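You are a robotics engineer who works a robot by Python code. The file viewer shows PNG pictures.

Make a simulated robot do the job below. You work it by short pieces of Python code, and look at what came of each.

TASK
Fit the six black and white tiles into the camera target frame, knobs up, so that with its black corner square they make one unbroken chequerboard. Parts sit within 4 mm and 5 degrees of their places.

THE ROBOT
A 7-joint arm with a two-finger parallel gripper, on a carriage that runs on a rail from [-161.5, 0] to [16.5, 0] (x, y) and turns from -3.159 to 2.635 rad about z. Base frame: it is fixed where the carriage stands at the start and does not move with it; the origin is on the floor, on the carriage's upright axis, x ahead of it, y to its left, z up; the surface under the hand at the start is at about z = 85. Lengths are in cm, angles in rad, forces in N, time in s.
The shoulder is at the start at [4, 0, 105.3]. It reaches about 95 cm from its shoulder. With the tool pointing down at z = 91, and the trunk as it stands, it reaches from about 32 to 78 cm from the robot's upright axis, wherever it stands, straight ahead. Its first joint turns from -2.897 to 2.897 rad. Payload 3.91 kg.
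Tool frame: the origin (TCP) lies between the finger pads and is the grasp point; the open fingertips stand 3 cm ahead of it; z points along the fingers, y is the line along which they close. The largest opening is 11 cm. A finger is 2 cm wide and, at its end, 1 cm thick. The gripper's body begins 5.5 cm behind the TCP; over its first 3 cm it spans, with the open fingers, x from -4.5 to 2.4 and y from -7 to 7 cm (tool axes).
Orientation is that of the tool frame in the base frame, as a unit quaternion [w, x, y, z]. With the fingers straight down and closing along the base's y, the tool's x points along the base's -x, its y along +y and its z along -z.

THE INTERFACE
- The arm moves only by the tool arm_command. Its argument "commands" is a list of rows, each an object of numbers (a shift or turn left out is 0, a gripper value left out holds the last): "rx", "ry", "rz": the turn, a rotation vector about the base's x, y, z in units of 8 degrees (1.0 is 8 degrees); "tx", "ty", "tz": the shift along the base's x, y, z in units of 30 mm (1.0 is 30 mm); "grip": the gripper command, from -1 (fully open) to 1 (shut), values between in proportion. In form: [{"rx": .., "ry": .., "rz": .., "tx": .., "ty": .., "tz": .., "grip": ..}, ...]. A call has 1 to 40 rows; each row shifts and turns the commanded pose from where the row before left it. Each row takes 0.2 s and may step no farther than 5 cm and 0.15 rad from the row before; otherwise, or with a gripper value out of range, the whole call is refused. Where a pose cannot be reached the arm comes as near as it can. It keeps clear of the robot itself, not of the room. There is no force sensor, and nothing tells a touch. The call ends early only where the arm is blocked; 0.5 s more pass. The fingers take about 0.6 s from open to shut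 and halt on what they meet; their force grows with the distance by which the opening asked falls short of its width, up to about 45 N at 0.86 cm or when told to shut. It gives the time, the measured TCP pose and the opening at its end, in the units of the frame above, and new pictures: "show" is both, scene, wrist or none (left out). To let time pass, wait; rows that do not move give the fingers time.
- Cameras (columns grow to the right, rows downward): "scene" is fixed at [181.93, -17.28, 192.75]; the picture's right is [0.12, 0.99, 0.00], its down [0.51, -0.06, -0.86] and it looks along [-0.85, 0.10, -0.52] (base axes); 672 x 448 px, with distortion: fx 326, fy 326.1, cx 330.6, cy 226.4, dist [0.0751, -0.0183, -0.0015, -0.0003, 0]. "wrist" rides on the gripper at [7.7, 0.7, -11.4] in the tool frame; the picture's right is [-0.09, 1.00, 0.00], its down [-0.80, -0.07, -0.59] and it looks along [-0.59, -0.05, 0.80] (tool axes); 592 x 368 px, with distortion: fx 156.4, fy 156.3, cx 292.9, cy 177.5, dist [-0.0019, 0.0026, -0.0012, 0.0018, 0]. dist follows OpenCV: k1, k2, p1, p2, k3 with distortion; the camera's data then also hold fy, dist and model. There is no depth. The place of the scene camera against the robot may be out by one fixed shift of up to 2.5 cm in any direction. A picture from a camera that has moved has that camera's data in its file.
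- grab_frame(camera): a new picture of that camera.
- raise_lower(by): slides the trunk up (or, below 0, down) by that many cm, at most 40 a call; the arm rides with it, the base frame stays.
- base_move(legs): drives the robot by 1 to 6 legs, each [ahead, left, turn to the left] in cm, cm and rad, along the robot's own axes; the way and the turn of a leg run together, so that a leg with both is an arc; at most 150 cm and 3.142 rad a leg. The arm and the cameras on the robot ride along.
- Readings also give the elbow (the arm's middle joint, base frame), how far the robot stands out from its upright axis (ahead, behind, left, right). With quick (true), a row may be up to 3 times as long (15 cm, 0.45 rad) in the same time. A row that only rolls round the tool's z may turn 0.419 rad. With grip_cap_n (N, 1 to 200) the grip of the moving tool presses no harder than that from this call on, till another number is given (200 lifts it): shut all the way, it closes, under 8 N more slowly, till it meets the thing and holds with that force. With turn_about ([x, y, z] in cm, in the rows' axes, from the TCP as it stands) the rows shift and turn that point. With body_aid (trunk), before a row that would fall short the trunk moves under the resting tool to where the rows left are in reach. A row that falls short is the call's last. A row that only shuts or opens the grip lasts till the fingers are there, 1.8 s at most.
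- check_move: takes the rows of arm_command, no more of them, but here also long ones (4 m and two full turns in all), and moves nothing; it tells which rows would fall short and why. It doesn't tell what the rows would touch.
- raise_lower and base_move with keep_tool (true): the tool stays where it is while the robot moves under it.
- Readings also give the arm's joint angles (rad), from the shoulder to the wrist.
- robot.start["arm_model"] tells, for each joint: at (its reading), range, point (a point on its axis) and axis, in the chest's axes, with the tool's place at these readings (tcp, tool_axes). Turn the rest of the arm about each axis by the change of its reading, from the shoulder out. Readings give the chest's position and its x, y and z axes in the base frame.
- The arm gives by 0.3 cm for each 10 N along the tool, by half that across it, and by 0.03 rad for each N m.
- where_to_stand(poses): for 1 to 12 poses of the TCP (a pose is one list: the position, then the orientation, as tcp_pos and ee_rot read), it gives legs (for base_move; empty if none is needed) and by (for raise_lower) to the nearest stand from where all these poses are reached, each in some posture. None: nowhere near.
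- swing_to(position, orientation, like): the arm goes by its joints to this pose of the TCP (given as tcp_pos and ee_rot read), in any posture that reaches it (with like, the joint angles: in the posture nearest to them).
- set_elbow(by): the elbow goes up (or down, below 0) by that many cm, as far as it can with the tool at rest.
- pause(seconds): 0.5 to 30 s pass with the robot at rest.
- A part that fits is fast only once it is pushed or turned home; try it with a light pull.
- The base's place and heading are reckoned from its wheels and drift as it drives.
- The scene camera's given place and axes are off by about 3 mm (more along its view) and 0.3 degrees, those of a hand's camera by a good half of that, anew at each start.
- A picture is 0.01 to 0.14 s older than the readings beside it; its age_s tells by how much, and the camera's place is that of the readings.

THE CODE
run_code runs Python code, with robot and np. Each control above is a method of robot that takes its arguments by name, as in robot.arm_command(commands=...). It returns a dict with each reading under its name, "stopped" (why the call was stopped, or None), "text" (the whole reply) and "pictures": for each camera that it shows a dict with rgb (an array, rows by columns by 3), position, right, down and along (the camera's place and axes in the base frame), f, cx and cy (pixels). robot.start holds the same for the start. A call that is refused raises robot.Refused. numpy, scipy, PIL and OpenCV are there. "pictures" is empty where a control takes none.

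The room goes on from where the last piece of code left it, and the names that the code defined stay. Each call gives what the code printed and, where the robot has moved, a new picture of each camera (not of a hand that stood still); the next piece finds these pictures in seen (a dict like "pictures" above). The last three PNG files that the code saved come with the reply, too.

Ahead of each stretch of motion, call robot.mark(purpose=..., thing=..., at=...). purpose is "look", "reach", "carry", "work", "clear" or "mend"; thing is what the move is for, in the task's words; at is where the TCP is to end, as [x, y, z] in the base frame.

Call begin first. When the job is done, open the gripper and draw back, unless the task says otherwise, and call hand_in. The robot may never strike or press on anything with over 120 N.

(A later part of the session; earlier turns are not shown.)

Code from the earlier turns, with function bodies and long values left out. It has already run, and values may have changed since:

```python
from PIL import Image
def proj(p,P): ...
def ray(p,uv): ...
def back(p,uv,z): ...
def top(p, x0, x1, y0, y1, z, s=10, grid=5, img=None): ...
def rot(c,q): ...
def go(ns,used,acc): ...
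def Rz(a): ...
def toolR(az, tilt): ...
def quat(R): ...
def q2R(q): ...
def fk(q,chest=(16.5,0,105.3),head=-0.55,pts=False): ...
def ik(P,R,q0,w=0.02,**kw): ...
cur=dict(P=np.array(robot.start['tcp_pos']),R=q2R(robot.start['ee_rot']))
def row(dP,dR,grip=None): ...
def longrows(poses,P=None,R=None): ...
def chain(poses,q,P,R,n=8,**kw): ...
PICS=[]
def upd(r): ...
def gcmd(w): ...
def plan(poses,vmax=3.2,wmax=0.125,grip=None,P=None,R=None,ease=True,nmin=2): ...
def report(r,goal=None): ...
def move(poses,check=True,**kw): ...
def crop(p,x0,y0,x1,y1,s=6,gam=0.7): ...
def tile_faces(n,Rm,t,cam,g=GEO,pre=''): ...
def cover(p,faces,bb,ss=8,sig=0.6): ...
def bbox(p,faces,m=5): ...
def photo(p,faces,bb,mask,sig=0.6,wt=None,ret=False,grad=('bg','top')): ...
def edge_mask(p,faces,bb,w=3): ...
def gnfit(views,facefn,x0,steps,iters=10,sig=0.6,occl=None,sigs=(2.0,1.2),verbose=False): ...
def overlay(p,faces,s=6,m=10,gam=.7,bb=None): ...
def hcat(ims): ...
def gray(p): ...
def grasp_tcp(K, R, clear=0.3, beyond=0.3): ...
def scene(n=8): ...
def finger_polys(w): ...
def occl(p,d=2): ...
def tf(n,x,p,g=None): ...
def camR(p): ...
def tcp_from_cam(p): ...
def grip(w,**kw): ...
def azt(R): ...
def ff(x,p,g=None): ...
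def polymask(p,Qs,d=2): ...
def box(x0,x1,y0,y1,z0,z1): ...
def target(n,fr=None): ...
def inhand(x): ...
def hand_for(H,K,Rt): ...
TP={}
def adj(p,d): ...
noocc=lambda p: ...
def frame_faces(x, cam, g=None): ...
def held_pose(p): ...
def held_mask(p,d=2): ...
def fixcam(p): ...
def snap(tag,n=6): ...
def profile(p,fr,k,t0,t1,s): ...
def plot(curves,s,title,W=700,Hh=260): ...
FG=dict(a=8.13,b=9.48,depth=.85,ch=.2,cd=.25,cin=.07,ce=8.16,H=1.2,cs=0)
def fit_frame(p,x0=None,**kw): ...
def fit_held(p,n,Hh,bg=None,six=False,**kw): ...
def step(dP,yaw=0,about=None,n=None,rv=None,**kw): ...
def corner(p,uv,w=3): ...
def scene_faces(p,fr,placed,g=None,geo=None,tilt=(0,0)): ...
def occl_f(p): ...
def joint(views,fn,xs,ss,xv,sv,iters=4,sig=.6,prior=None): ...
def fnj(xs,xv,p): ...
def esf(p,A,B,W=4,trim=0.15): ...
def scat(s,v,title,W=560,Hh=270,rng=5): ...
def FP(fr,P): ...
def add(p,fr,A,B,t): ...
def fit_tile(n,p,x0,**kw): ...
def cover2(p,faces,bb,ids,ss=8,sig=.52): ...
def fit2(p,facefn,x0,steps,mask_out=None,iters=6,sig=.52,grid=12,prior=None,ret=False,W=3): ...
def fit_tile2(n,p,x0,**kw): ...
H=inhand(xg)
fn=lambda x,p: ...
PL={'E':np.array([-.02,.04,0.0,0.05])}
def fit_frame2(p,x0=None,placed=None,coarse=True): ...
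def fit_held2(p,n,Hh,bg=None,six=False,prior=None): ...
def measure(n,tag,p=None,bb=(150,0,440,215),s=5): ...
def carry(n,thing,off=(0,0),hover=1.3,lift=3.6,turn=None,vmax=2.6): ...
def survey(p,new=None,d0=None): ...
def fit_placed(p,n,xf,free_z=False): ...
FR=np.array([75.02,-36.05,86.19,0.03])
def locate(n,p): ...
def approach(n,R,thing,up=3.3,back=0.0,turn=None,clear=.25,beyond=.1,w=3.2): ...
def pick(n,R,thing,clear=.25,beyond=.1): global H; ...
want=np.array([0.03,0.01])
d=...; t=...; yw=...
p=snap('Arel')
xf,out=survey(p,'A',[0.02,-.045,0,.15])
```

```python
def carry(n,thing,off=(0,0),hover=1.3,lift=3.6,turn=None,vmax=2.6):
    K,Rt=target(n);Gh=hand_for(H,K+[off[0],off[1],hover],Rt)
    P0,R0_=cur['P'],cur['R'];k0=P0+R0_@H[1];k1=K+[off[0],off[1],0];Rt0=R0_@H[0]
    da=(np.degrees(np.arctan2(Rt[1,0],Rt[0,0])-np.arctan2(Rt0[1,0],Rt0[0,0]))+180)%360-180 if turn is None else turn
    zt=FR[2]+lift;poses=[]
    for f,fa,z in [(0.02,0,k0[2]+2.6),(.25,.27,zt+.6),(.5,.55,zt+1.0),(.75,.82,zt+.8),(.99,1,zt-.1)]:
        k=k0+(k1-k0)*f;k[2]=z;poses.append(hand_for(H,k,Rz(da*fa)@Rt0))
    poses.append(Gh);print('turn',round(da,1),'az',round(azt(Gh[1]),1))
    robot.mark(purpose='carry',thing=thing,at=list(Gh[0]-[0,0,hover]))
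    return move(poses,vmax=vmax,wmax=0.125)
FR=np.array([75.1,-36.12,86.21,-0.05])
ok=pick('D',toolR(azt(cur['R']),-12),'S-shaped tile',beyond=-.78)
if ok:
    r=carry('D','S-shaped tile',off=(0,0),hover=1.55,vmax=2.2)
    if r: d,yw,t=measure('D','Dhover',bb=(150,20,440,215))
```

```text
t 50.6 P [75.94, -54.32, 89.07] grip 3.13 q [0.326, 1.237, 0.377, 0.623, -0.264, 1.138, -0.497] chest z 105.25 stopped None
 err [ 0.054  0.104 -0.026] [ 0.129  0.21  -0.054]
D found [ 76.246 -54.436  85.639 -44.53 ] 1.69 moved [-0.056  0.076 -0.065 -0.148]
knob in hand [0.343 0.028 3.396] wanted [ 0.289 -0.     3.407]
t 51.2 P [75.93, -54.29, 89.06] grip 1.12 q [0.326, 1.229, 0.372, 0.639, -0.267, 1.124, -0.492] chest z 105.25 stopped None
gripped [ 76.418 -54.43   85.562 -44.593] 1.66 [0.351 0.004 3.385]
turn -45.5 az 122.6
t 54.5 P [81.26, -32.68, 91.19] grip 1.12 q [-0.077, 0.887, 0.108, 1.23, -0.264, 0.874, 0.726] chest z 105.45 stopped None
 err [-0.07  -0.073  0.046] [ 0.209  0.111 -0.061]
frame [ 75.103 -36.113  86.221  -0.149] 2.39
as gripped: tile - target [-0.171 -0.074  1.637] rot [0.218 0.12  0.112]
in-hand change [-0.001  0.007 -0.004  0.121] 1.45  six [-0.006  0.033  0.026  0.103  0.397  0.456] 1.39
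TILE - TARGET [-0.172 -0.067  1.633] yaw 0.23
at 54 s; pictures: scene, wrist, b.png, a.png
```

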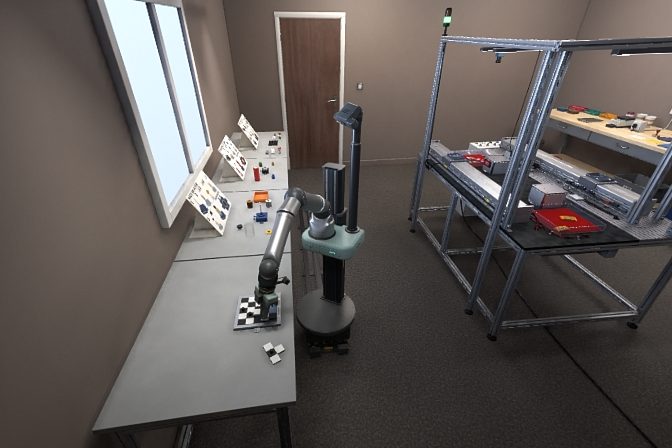

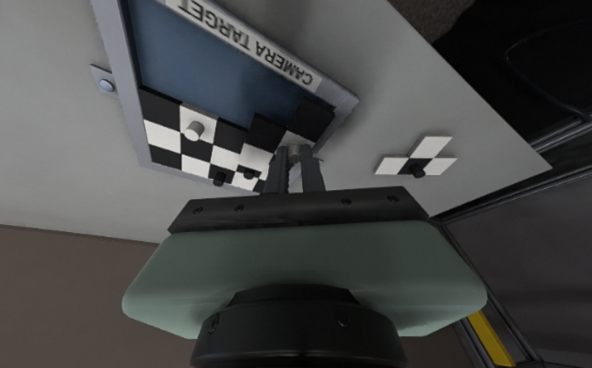

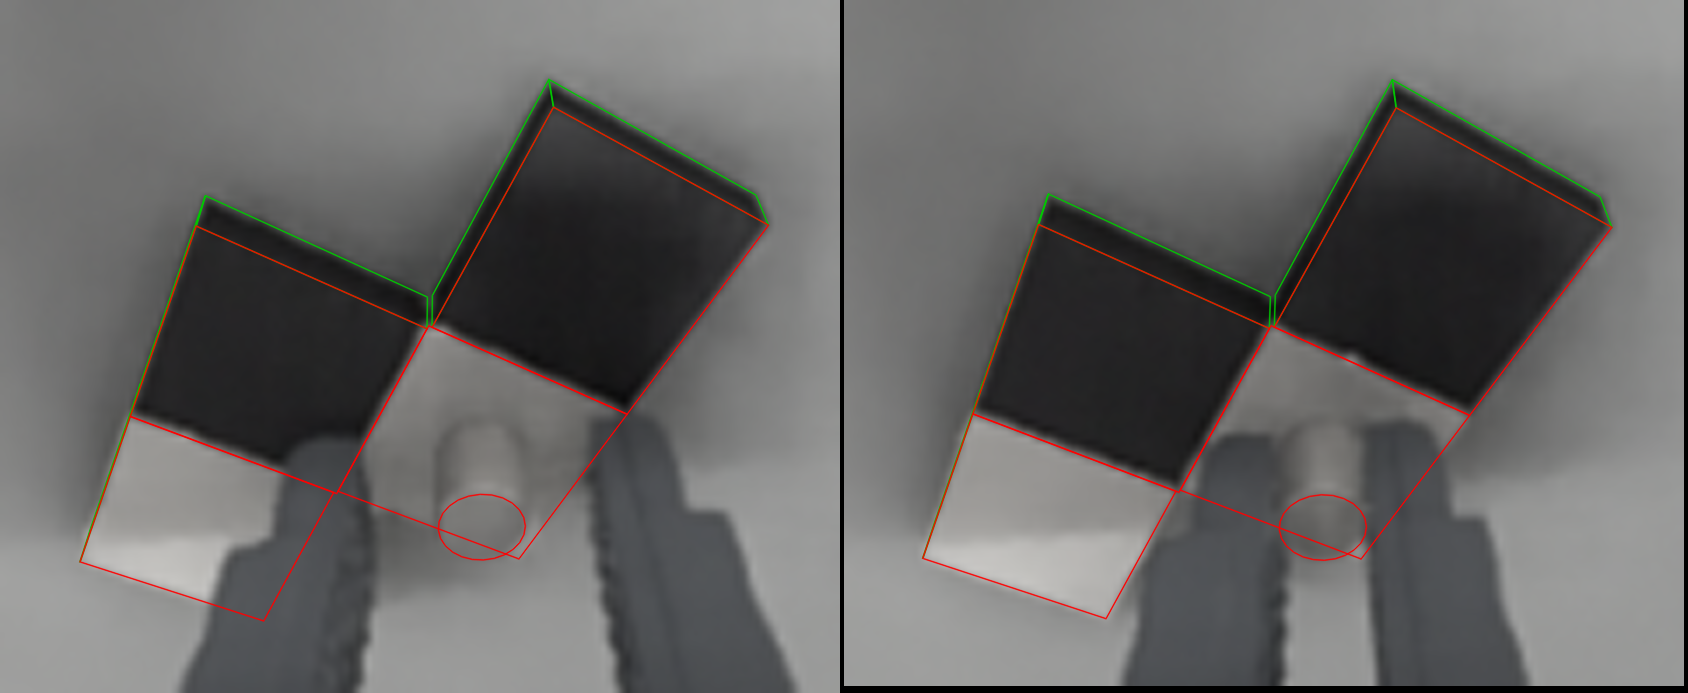

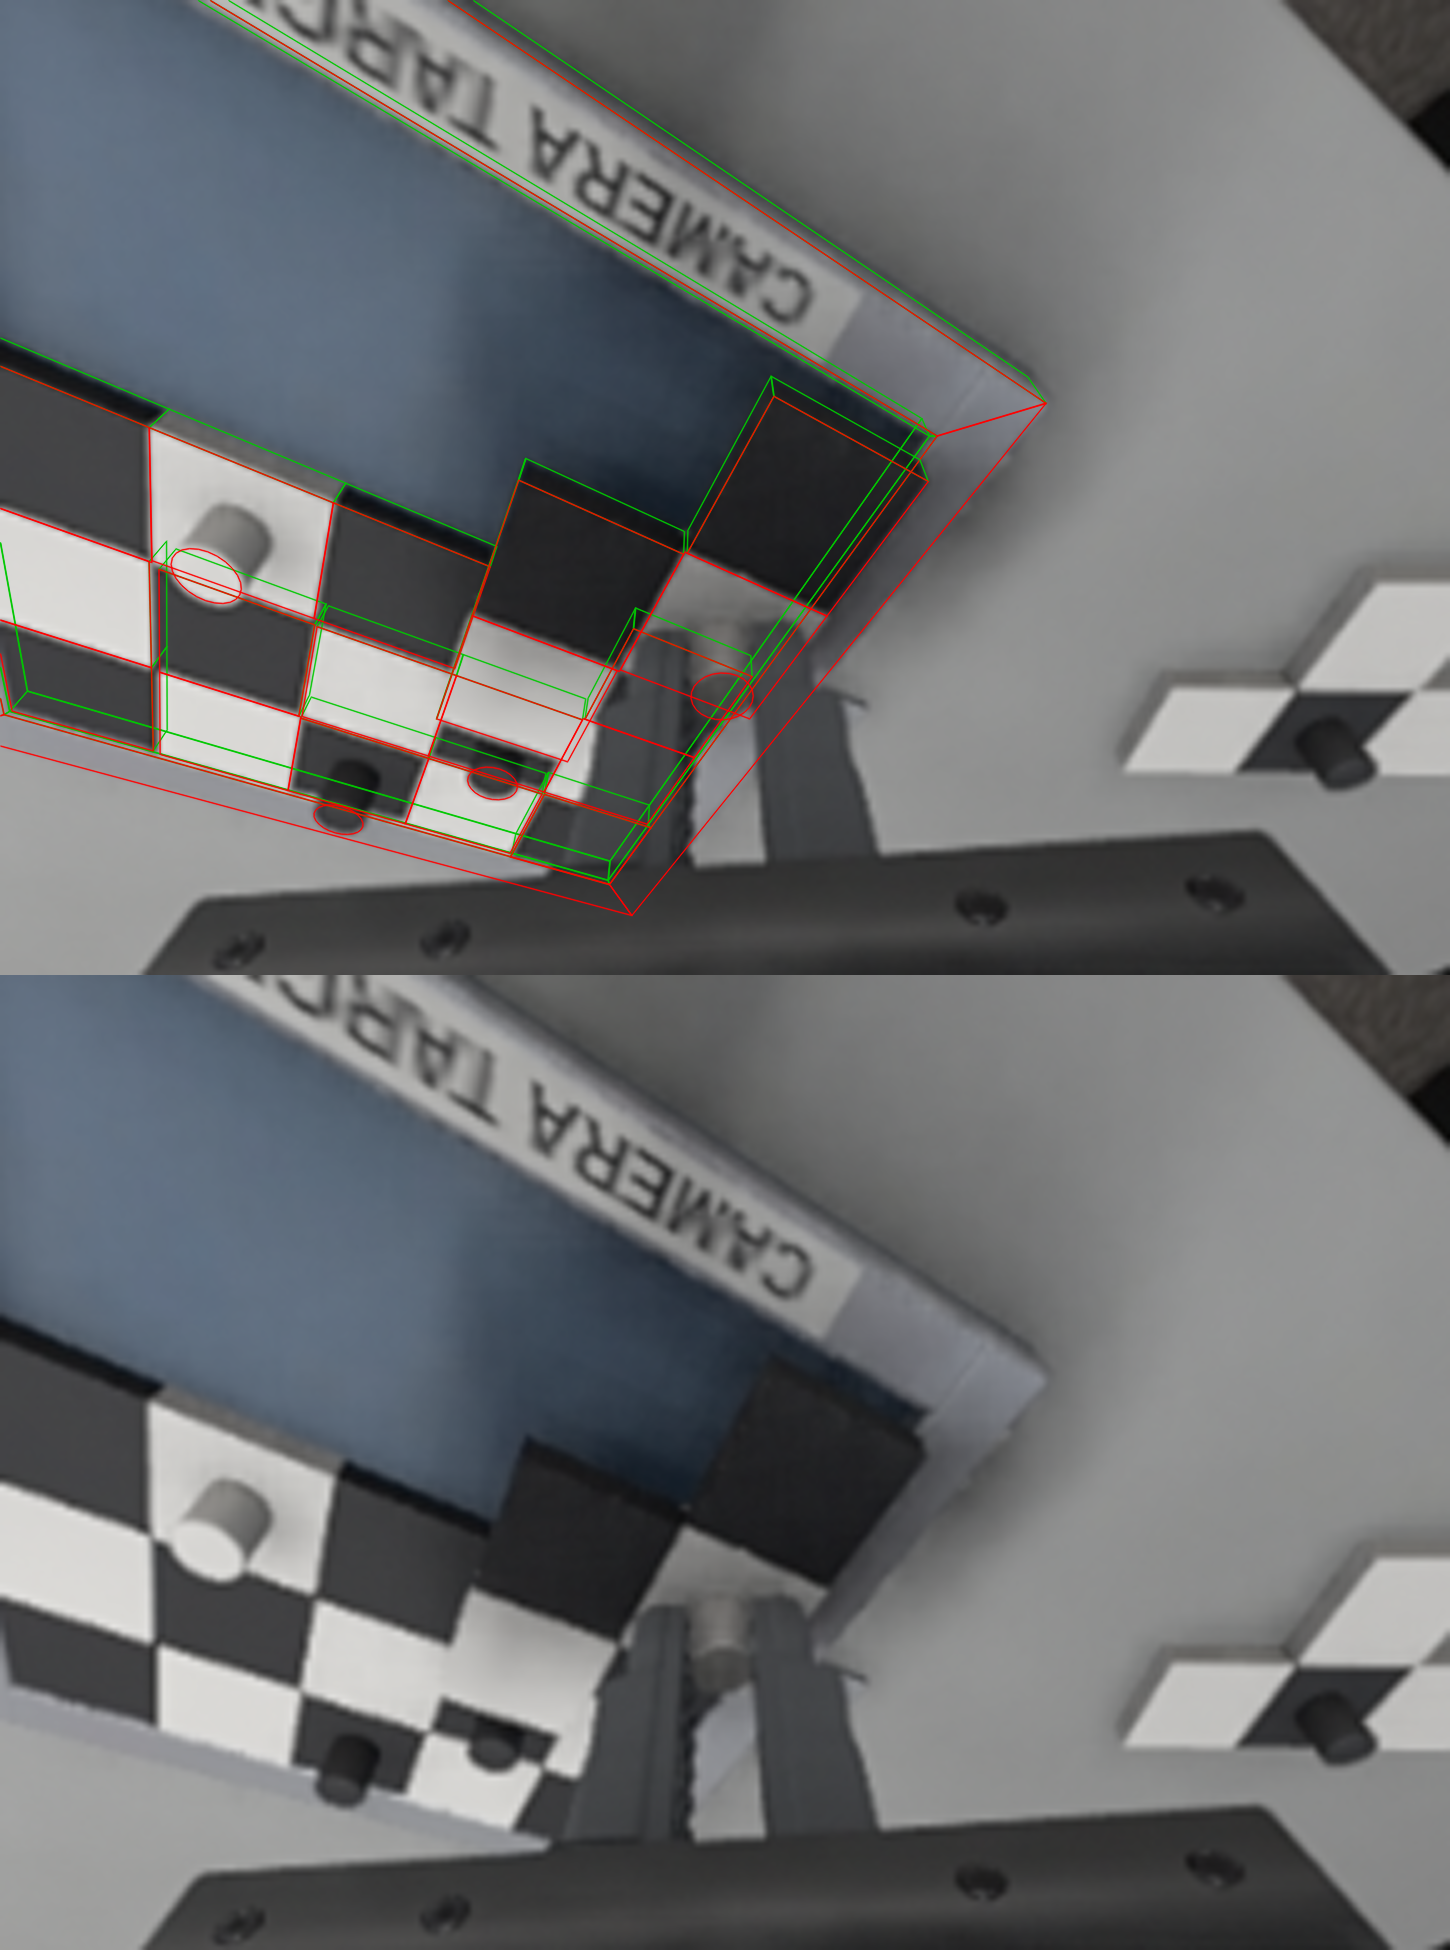

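```python
want=np.array([0.0,-0.02])
r=step([*(want-d[:2]),-(d[2]-0.95)],yaw=-0.1,about=t,vmax=0.4)
d,yw,t=measure('D','Drim',bb=(170,60,380,215))
if np.abs(d[:2]-want).max()<0.06 and abs(yw)<0.5:
    r=step([*((want-d[:2])*.4),-d[2]-0.03],vmax=0.35)
    d,yw,t=measure('D','Ddown',bb=(170,60,380,215))
```

```text
t 55.4 P [81.26, -32.57, 90.42] grip 1.12 q [-0.08, 0.897, 0.106, 1.229, -0.265, 0.866, 0.728] chest z 105.45 stopped None
 err [-0.087  0.08  -0.14 ] [-0.013  0.007  0.18 ]
frame [ 75.15  -36.187  86.21   -0.101] 2.45
as gripped: tile - target [-0.051 -0.015  0.942] rot [0.144 0.202 0.143]
in-hand change [-0.007  0.025  0.027  0.161] 1.59  six [-0.004  0.028  0.025  0.027  0.308  0.514] 1.52
TILE - TARGET [-0.058  0.01   0.969] yaw 0.3
t 56.6 P [81.3, -32.56, 89.51] grip 1.12 q [-0.082, 0.911, 0.103, 1.23, -0.267, 0.848, 0.731] chest z 105.45 stopped None
 err [-0.066  0.155 -0.029] [ 0.006 -0.175  0.007]
frame [ 75.169 -36.156  86.241   0.016] 2.52
as gripped: tile - target [ 0.005 -0.018  0.025] rot [0.179 0.098 0.182]
in-hand change [ 0.008 -0.015 -0.01  -0.08 ] 1.77  six [ 0.016 -0.036 -0.059 -0.243 -0.02   0.707] 1.73
TILE - TARGET [ 0.013 -0.032  0.014] yaw 0.1
at 57 s; pictures: scene, wrist, a.png
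```

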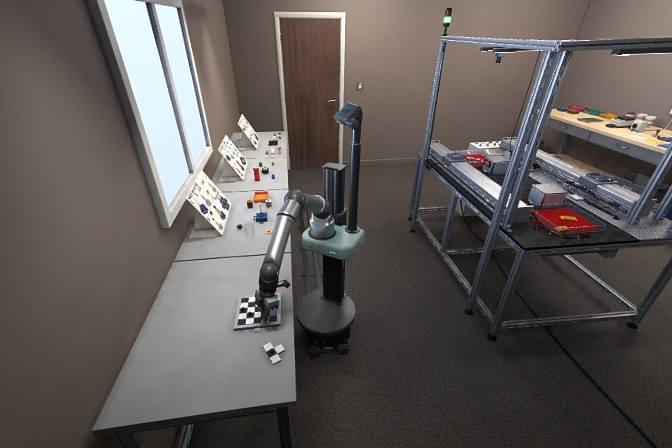

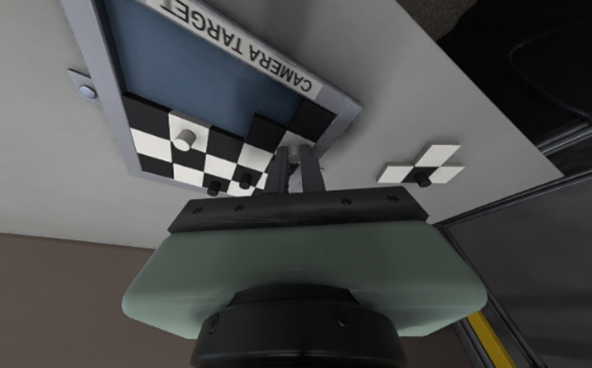

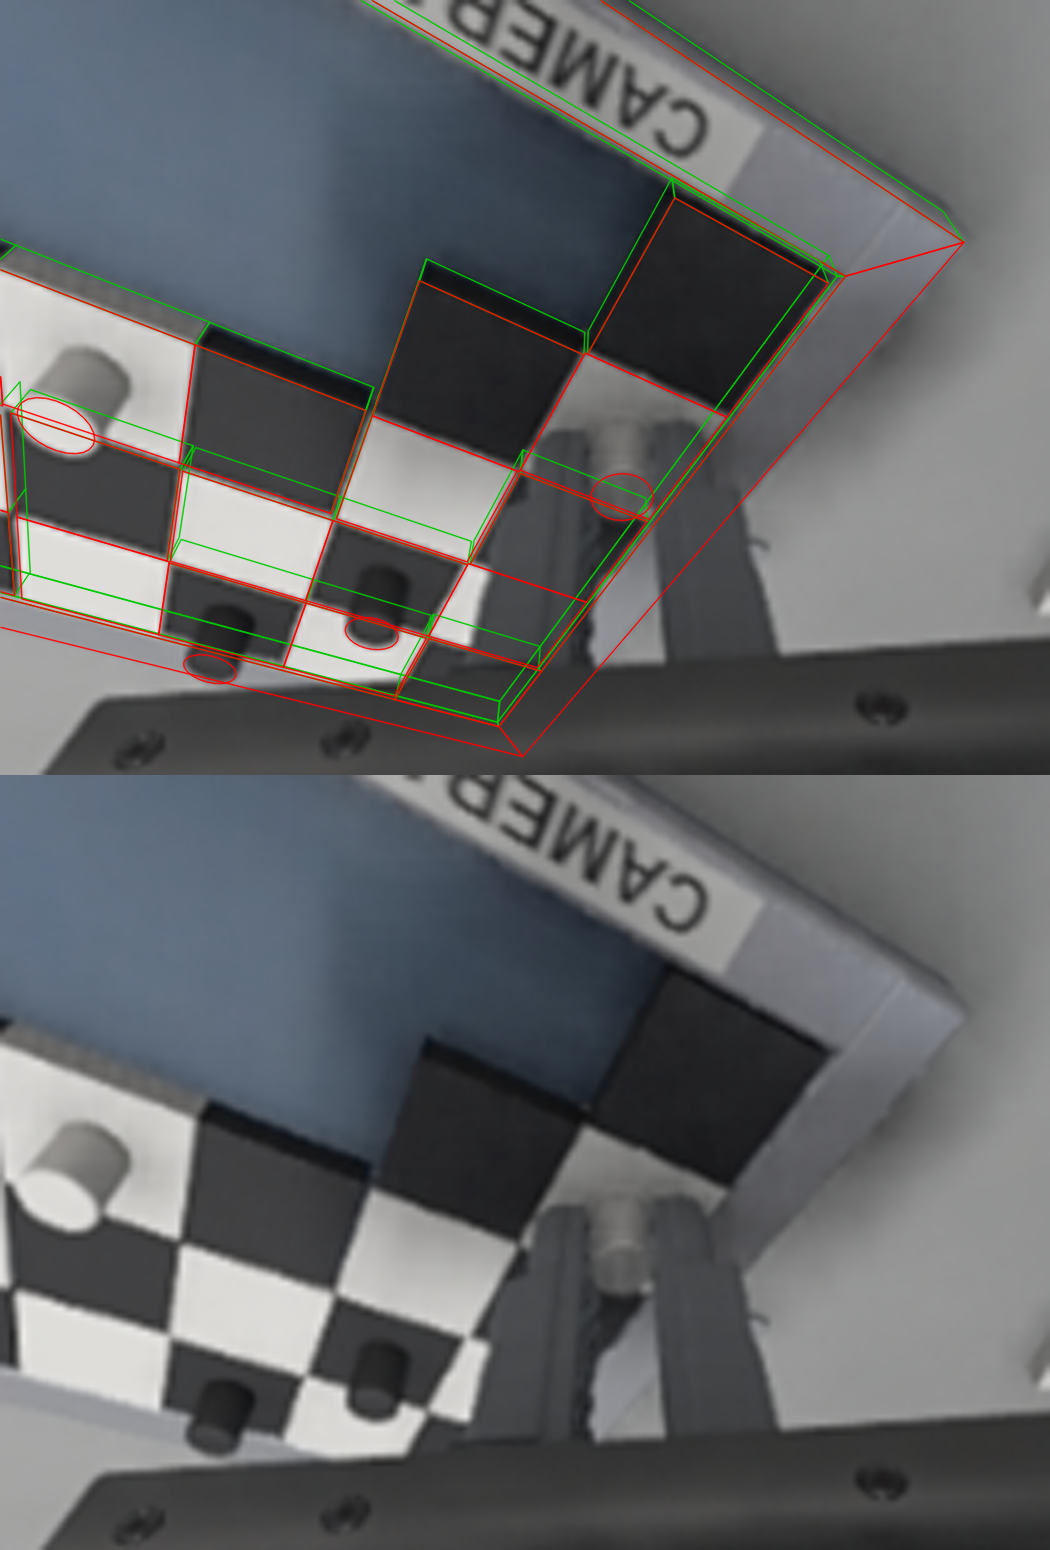

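```python
robot.mark(purpose='clear',thing='S-shaped tile',at=list(cur['P']))
r=grip(2.9)
p=snap('Drel');xf,out=survey(p,'D',[0.01,-.025,0,.15])
print('D height',fit_placed(p,'D',xf,True))
PL['D']=(PL['D']+out['D'])/2*[1,1,0,1]
print(PL)
Image.fromarray(crop(p,60,0,380,215,5)).save('c.png')
TP['B']=np.array([53.7,-30.95,85.68,-19.8])
r=approach('B',toolR(80,0),'small corner tile')
```

```text
t 57.2 P [81.29, -32.57, 89.47] grip 2.93 q [-0.082, 0.911, 0.103, 1.23, -0.265, 0.848, 0.731] chest z 105.45 stopped None
frame [ 75.168 -36.162  86.232   0.042] 2.46
   E [-0.028  0.037 -0.002  0.088] 2.89
   C [ 0.052 -0.015 -0.002  0.147] 3.28
   A [ 0.018 -0.035 -0.004  0.186] 2.98
   D [ 0.074 -0.025 -0.004 -0.232] 1.67
D height (array([ 0.079, -0.068, -0.062, -0.241]), np.float64(1.6318783306307603))
{'E': array([-0.026,  0.047,  0.   ,  0.147]), 'C': array([ 0.054, -0.029, -0.   , -0.076]), 'A': array([ 0.022, -0.032,  0.   ,  0.236]), 'D': array([ 0.042, -0.025, -0.   , -0.041])}
t 60.1 P [53.57, -30.84, 92.04] grip 3.23 q [0.145, 0.412, 0.002, 2.065, -0.002, 0.658, 1.044] chest z 105.27 stopped None
 err [-0.13  0.11 -0.19] [-0.351 -0.295 -0.389]
B found [ 53.613 -30.808  85.746 -19.501] 2.33 moved [-0.087  0.142  0.066  0.299]
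at 60 s; pictures: scene, wrist, c.png, a.png
```

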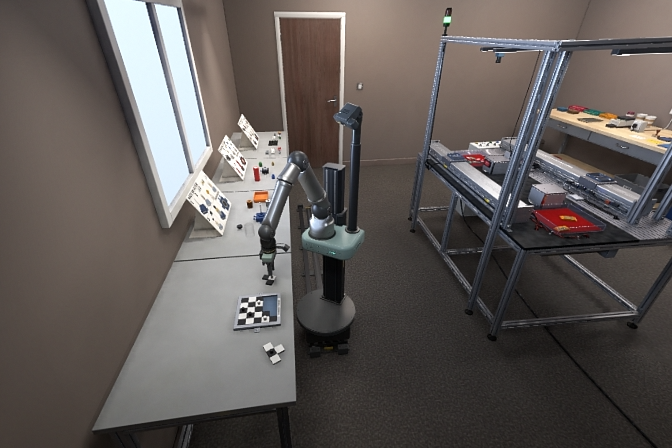

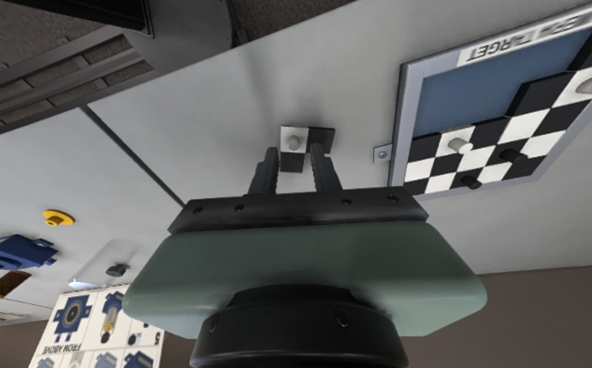

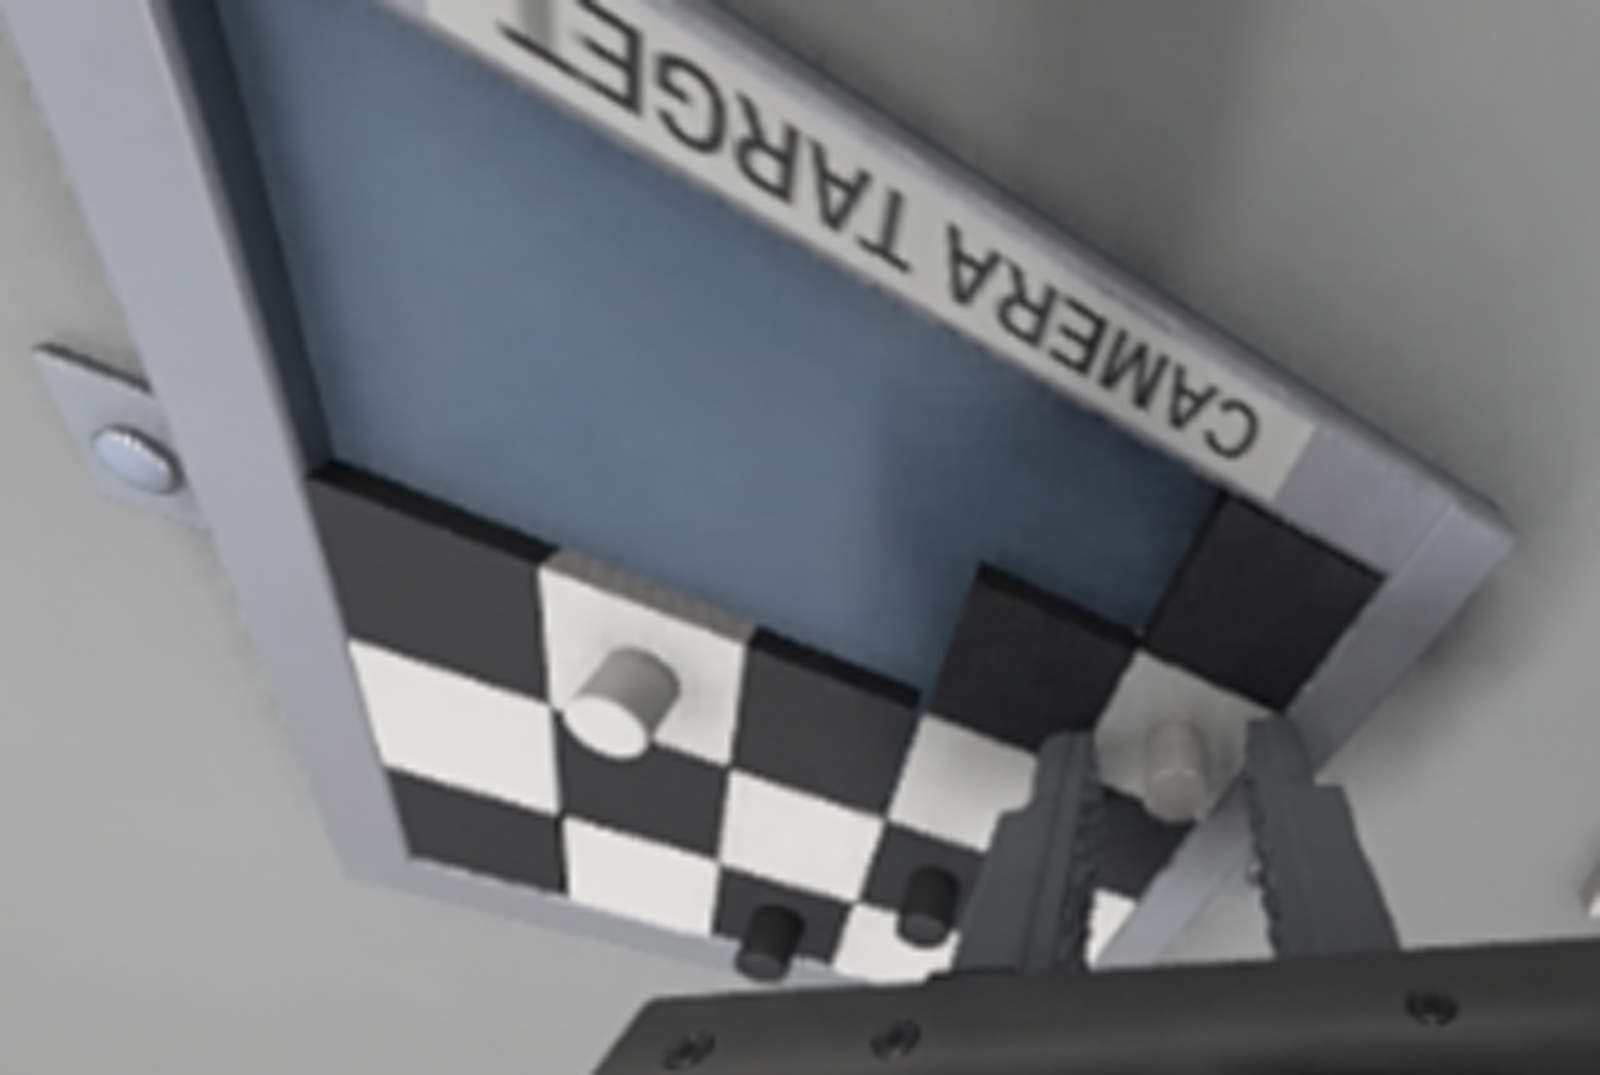

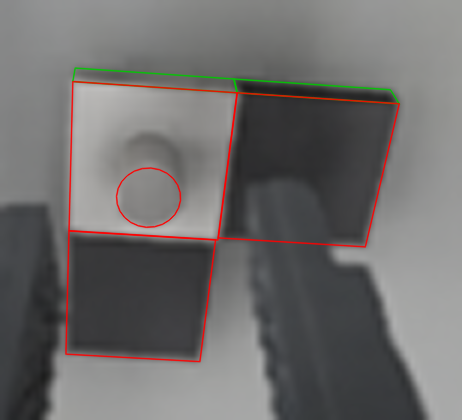

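```python
PL['D']=np.array([.07,-.03,0,-.15]);FG.update(a=8.03,ch=.1)
ok=pick('B',toolR(azt(cur['R']),0),'small corner tile')
if ok:
    r=carry('B','small corner tile',off=(0.05,0),hover=1.55,lift=3.0,vmax=2.2)
    if r: d,yw,t=measure('B','Bhover',bb=(170,60,440,215))
```

```text
t 61.1 P [53.61, -30.79, 88.77] grip 3.23 q [0.141, 0.478, -0.002, 2.079, 0.0, 0.579, 1.04] chest z 105.27 stopped None
 err [-0.003  0.018 -0.226] [-0.264 -0.22  -0.073]
B found [ 53.662 -31.064  85.652 -19.512] 2.14 moved [ 0.049 -0.256 -0.094 -0.012]
knob in hand [-0.024  0.     3.289] wanted [0.   0.   3.25]
t 61.7 P [53.61, -30.82, 88.81] grip 1.13 q [0.15, 0.48, 0.005, 2.075, 0.007, 0.586, 1.031] chest z 105.27 stopped None
gripped [ 53.54  -30.986  85.681 -19.809] 1.89 [-0.044 -0.011  3.315]
turn 109.8 az -170.6
t 66.0 P [68.65, -32.75, 90.85] grip 1.13 q [0.309, 0.75, 0.459, 1.578, -0.398, 0.908, -0.445] chest z 105.31 stopped None
 err [-0.077  0.164 -0.225] [-0.293 -0.237  0.276]
frame [ 75.07  -35.968  86.213   0.103] 2.66
as gripped: tile - target [ 0.054 -0.032  1.483] rot [-0.257 -0.279 -0.022]
in-hand change [-0.029  0.008  0.047  0.07 ] 2.62  six [ 0.006  0.005 -0.027  0.369  1.148  0.744] 2.6
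TILE - TARGET [ 0.025 -0.024  1.53 ] yaw 0.05
at 66 s; pictures: scene, wrist, b.png, a.png
```

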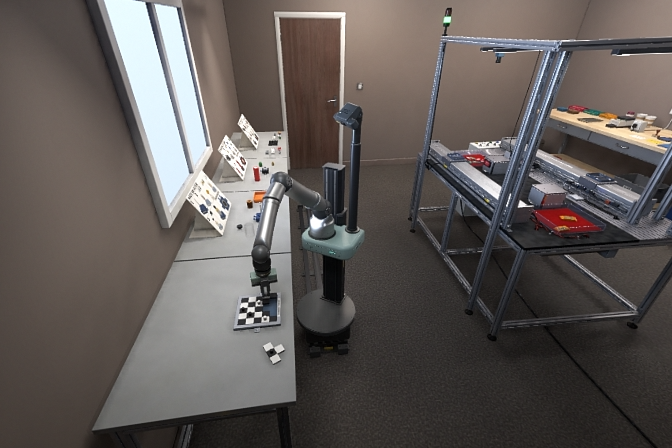

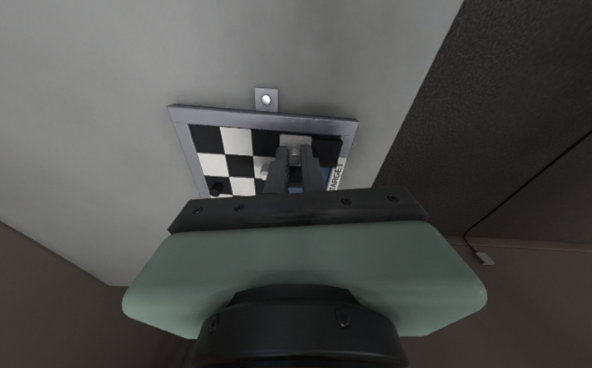

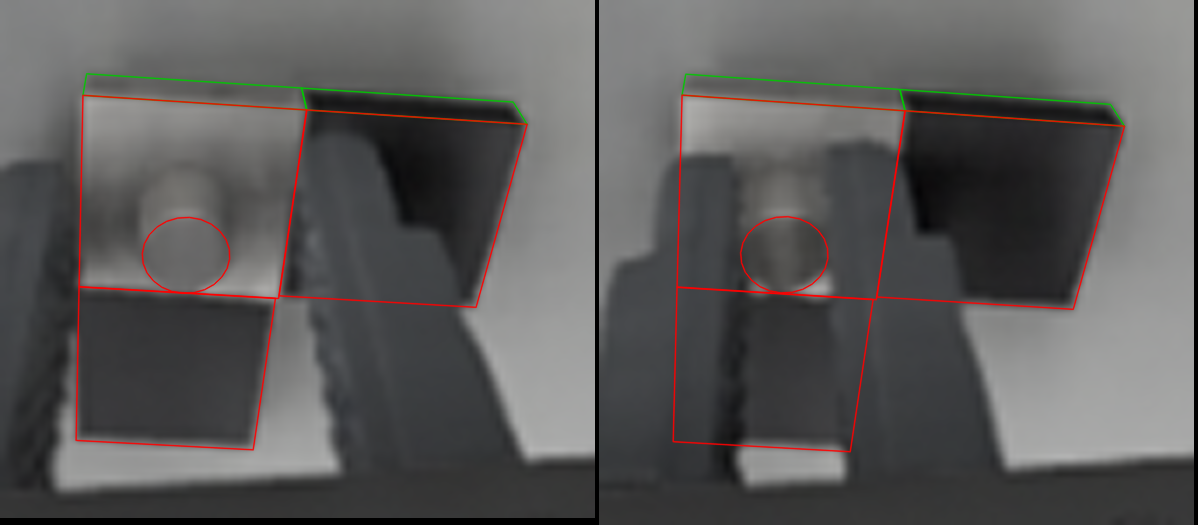

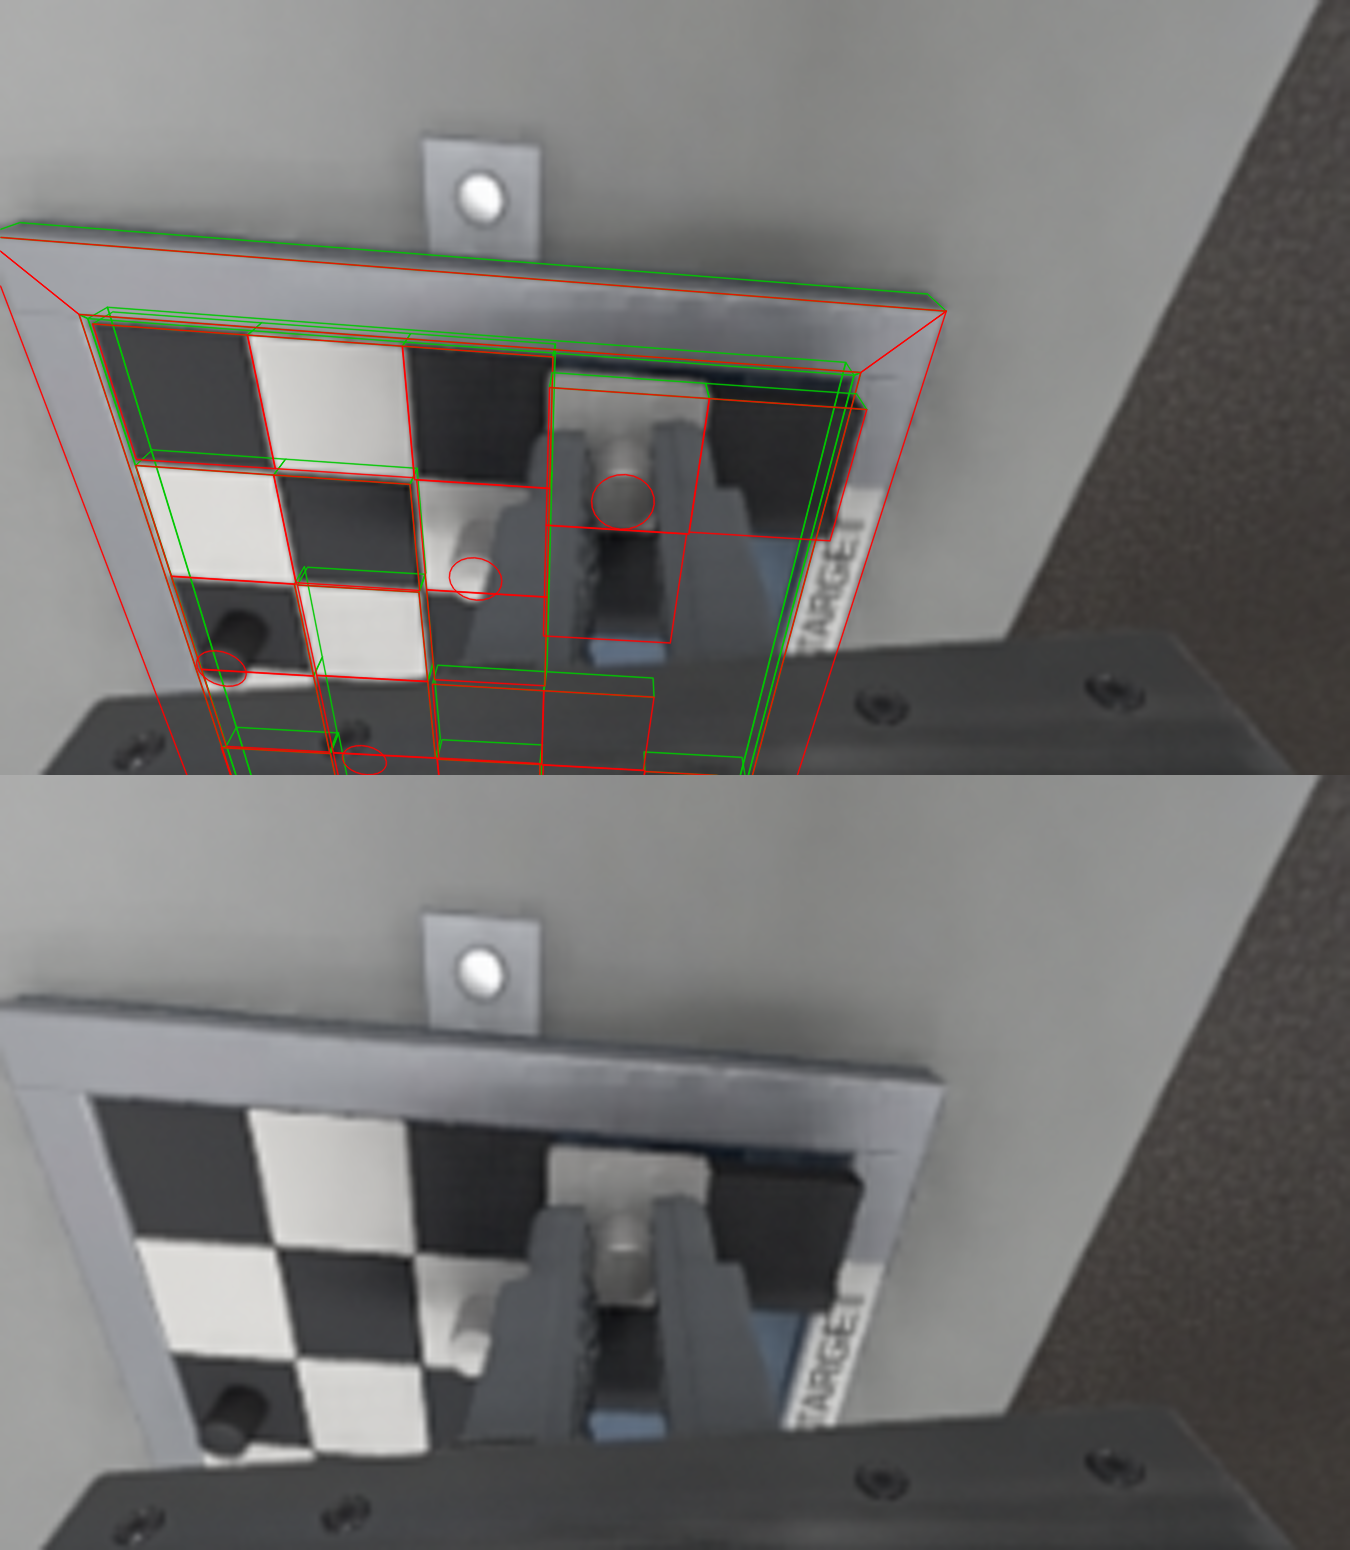

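```python
want=np.array([0.06,0.01])
r=step([0.025,0.035,-0.56],vmax=0.4)
d,yw,t=measure('B','Brim',bb=(190,90,380,215),s=6)
if abs(d[0]-want[0])<0.08 and abs(d[1]-want[1])<0.045 and abs(yw)<0.6:
    r=step([*((want-d[:2])*.4),-d[2]-0.02],vmax=0.35)
    d,yw,t=measure('B','Bdown',bb=(190,90,380,215),s=6)
```

```text
t 66.8 P [68.74, -32.72, 90.37] grip 1.13 q [0.302, 0.759, 0.454, 1.578, -0.401, 0.899, -0.438] chest z 105.31 stopped None
 err [ 0.039  0.04  -0.081] [-0.046  0.156  0.021]
frame [ 75.145 -36.031  86.185   0.104] 2.69
as gripped: tile - target [0.165 0.076 0.924] rot [-0.263 -0.15   0.016]
in-hand change [-0.006  0.008 -0.012 -0.065] 2.36  six [-0.038  0.005  0.066 -0.373 -0.813  0.995] 2.34
TILE - TARGET [0.159 0.084 0.912] yaw -0.05
at 67 s; pictures: scene, wrist, a.png
```

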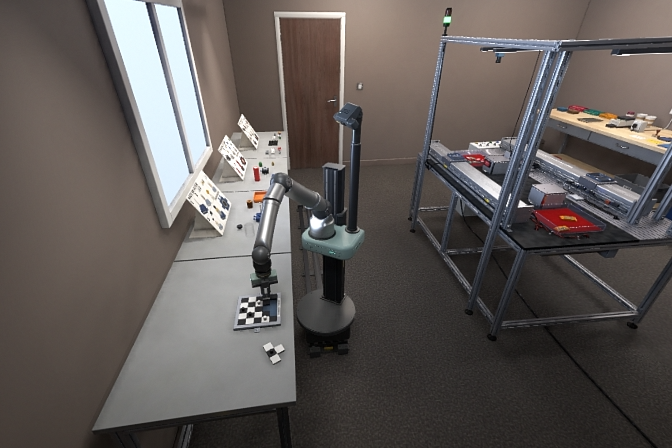

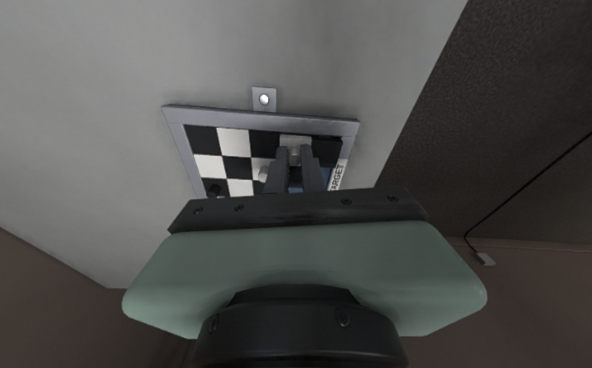

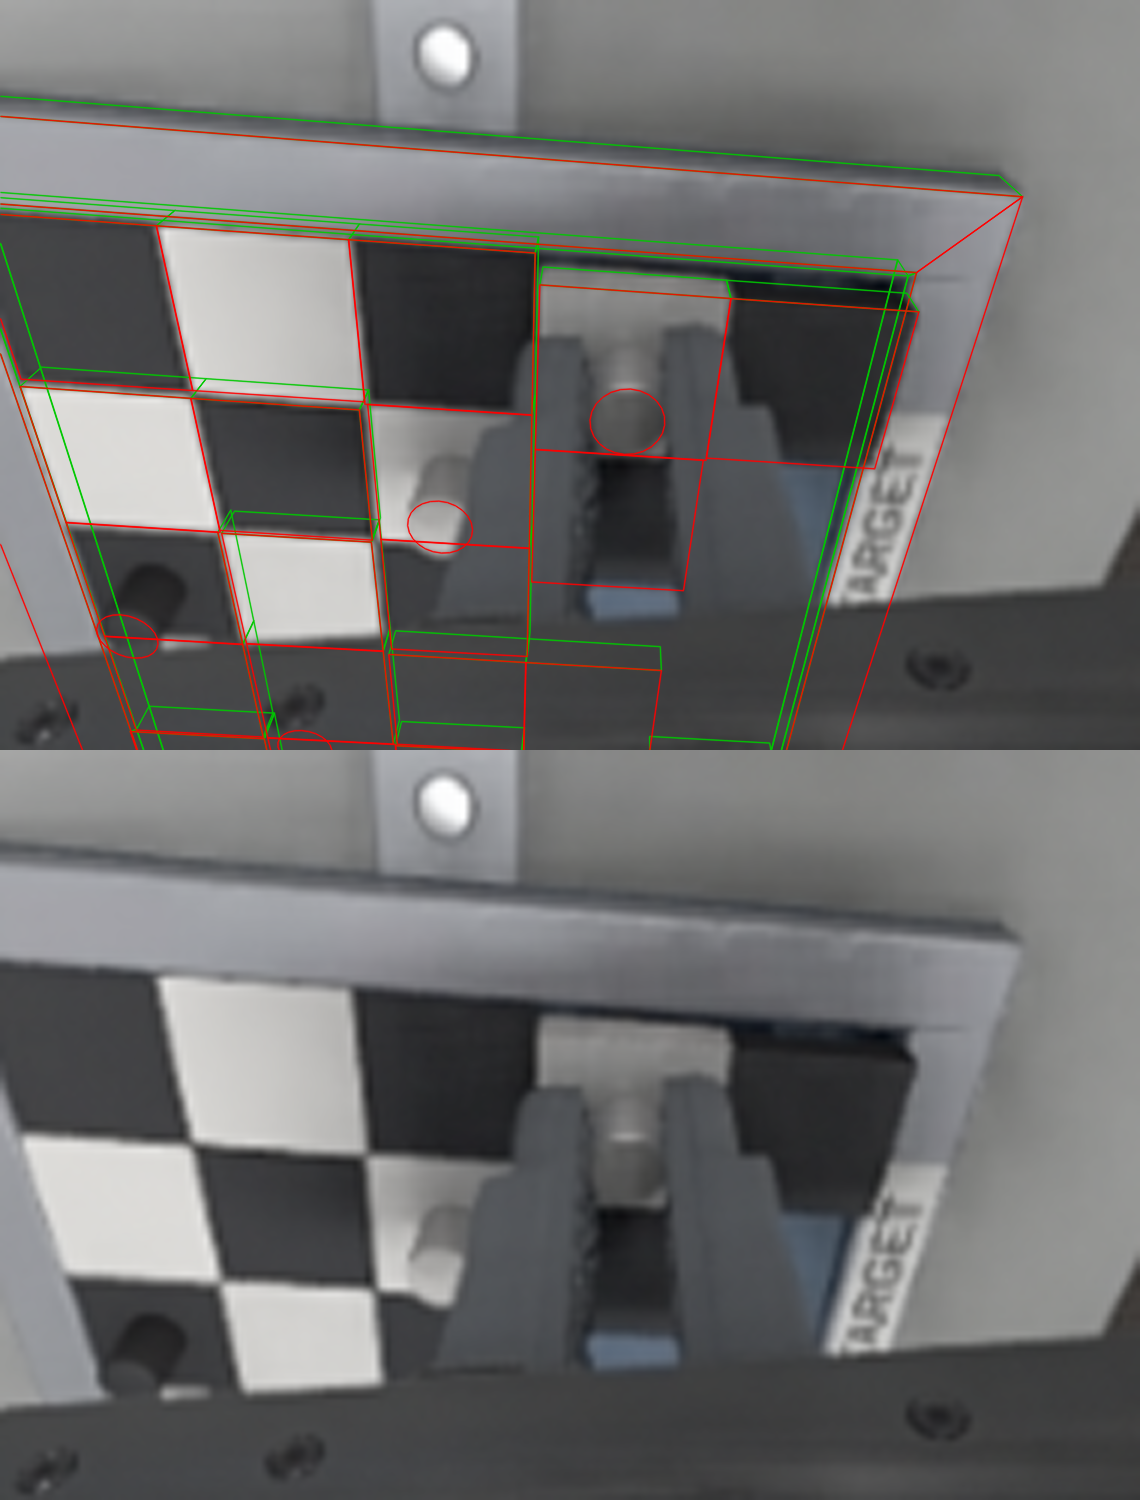

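```python
r=step([-0.07,-0.06,-0.03],nmin=1)
d,yw,t=measure('B','Brim2',bb=(190,90,380,215),s=6)
if -0.02<d[0]<0.2 and abs(d[1]-want[1])<0.05 and abs(yw)<0.6:
    r=step([0,(want[1]-d[1])*.4,-d[2]-0.02],vmax=0.35)
    d,yw,t=measure('B','Bdown',bb=(190,90,380,215),s=6)
```

```text
t 67.3 P [68.68, -32.9, 90.3] grip 1.13 q [0.304, 0.761, 0.454, 1.576, -0.401, 0.899, -0.442] chest z 105.31 stopped None
 err [-0.119 -0.089 -0.093] [ 0.074  0.036 -0.018]
frame [ 75.138 -35.968  86.226   0.103] 2.89
as gripped: tile - target [ 0.133 -0.04   0.913] rot [-0.211 -0.153  0.053]
in-hand change [-0.02   0.008  0.017 -0.151] 2.47  six [-0.02   0.013  0.029 -0.19  -0.64   0.78 ] 2.44
TILE - TARGET [ 0.113 -0.032  0.93 ] yaw -0.1
t 68.3 P [68.67, -32.68, 89.52] grip 1.13 q [0.302, 0.771, 0.449, 1.583, -0.407, 0.881, -0.436] chest z 105.31 stopped None
 err [-0.16   0.109  0.016] [ 0.032 -0.075 -0.054]
frame [ 75.199 -36.028  86.131   0.426] 2.88
as gripped: tile - target [0.058 0.063 0.057] rot [-0.298 -0.153 -0.207]
in-hand change [-0.145  0.007  0.434 -1.284] 2.45  six [0.003 0.003 0.062 0.141 4.819 1.274] 2.3
TILE - TARGET [-0.086  0.07   0.491] yaw -1.49
at 68 s; pictures: scene, wrist, a.png
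```

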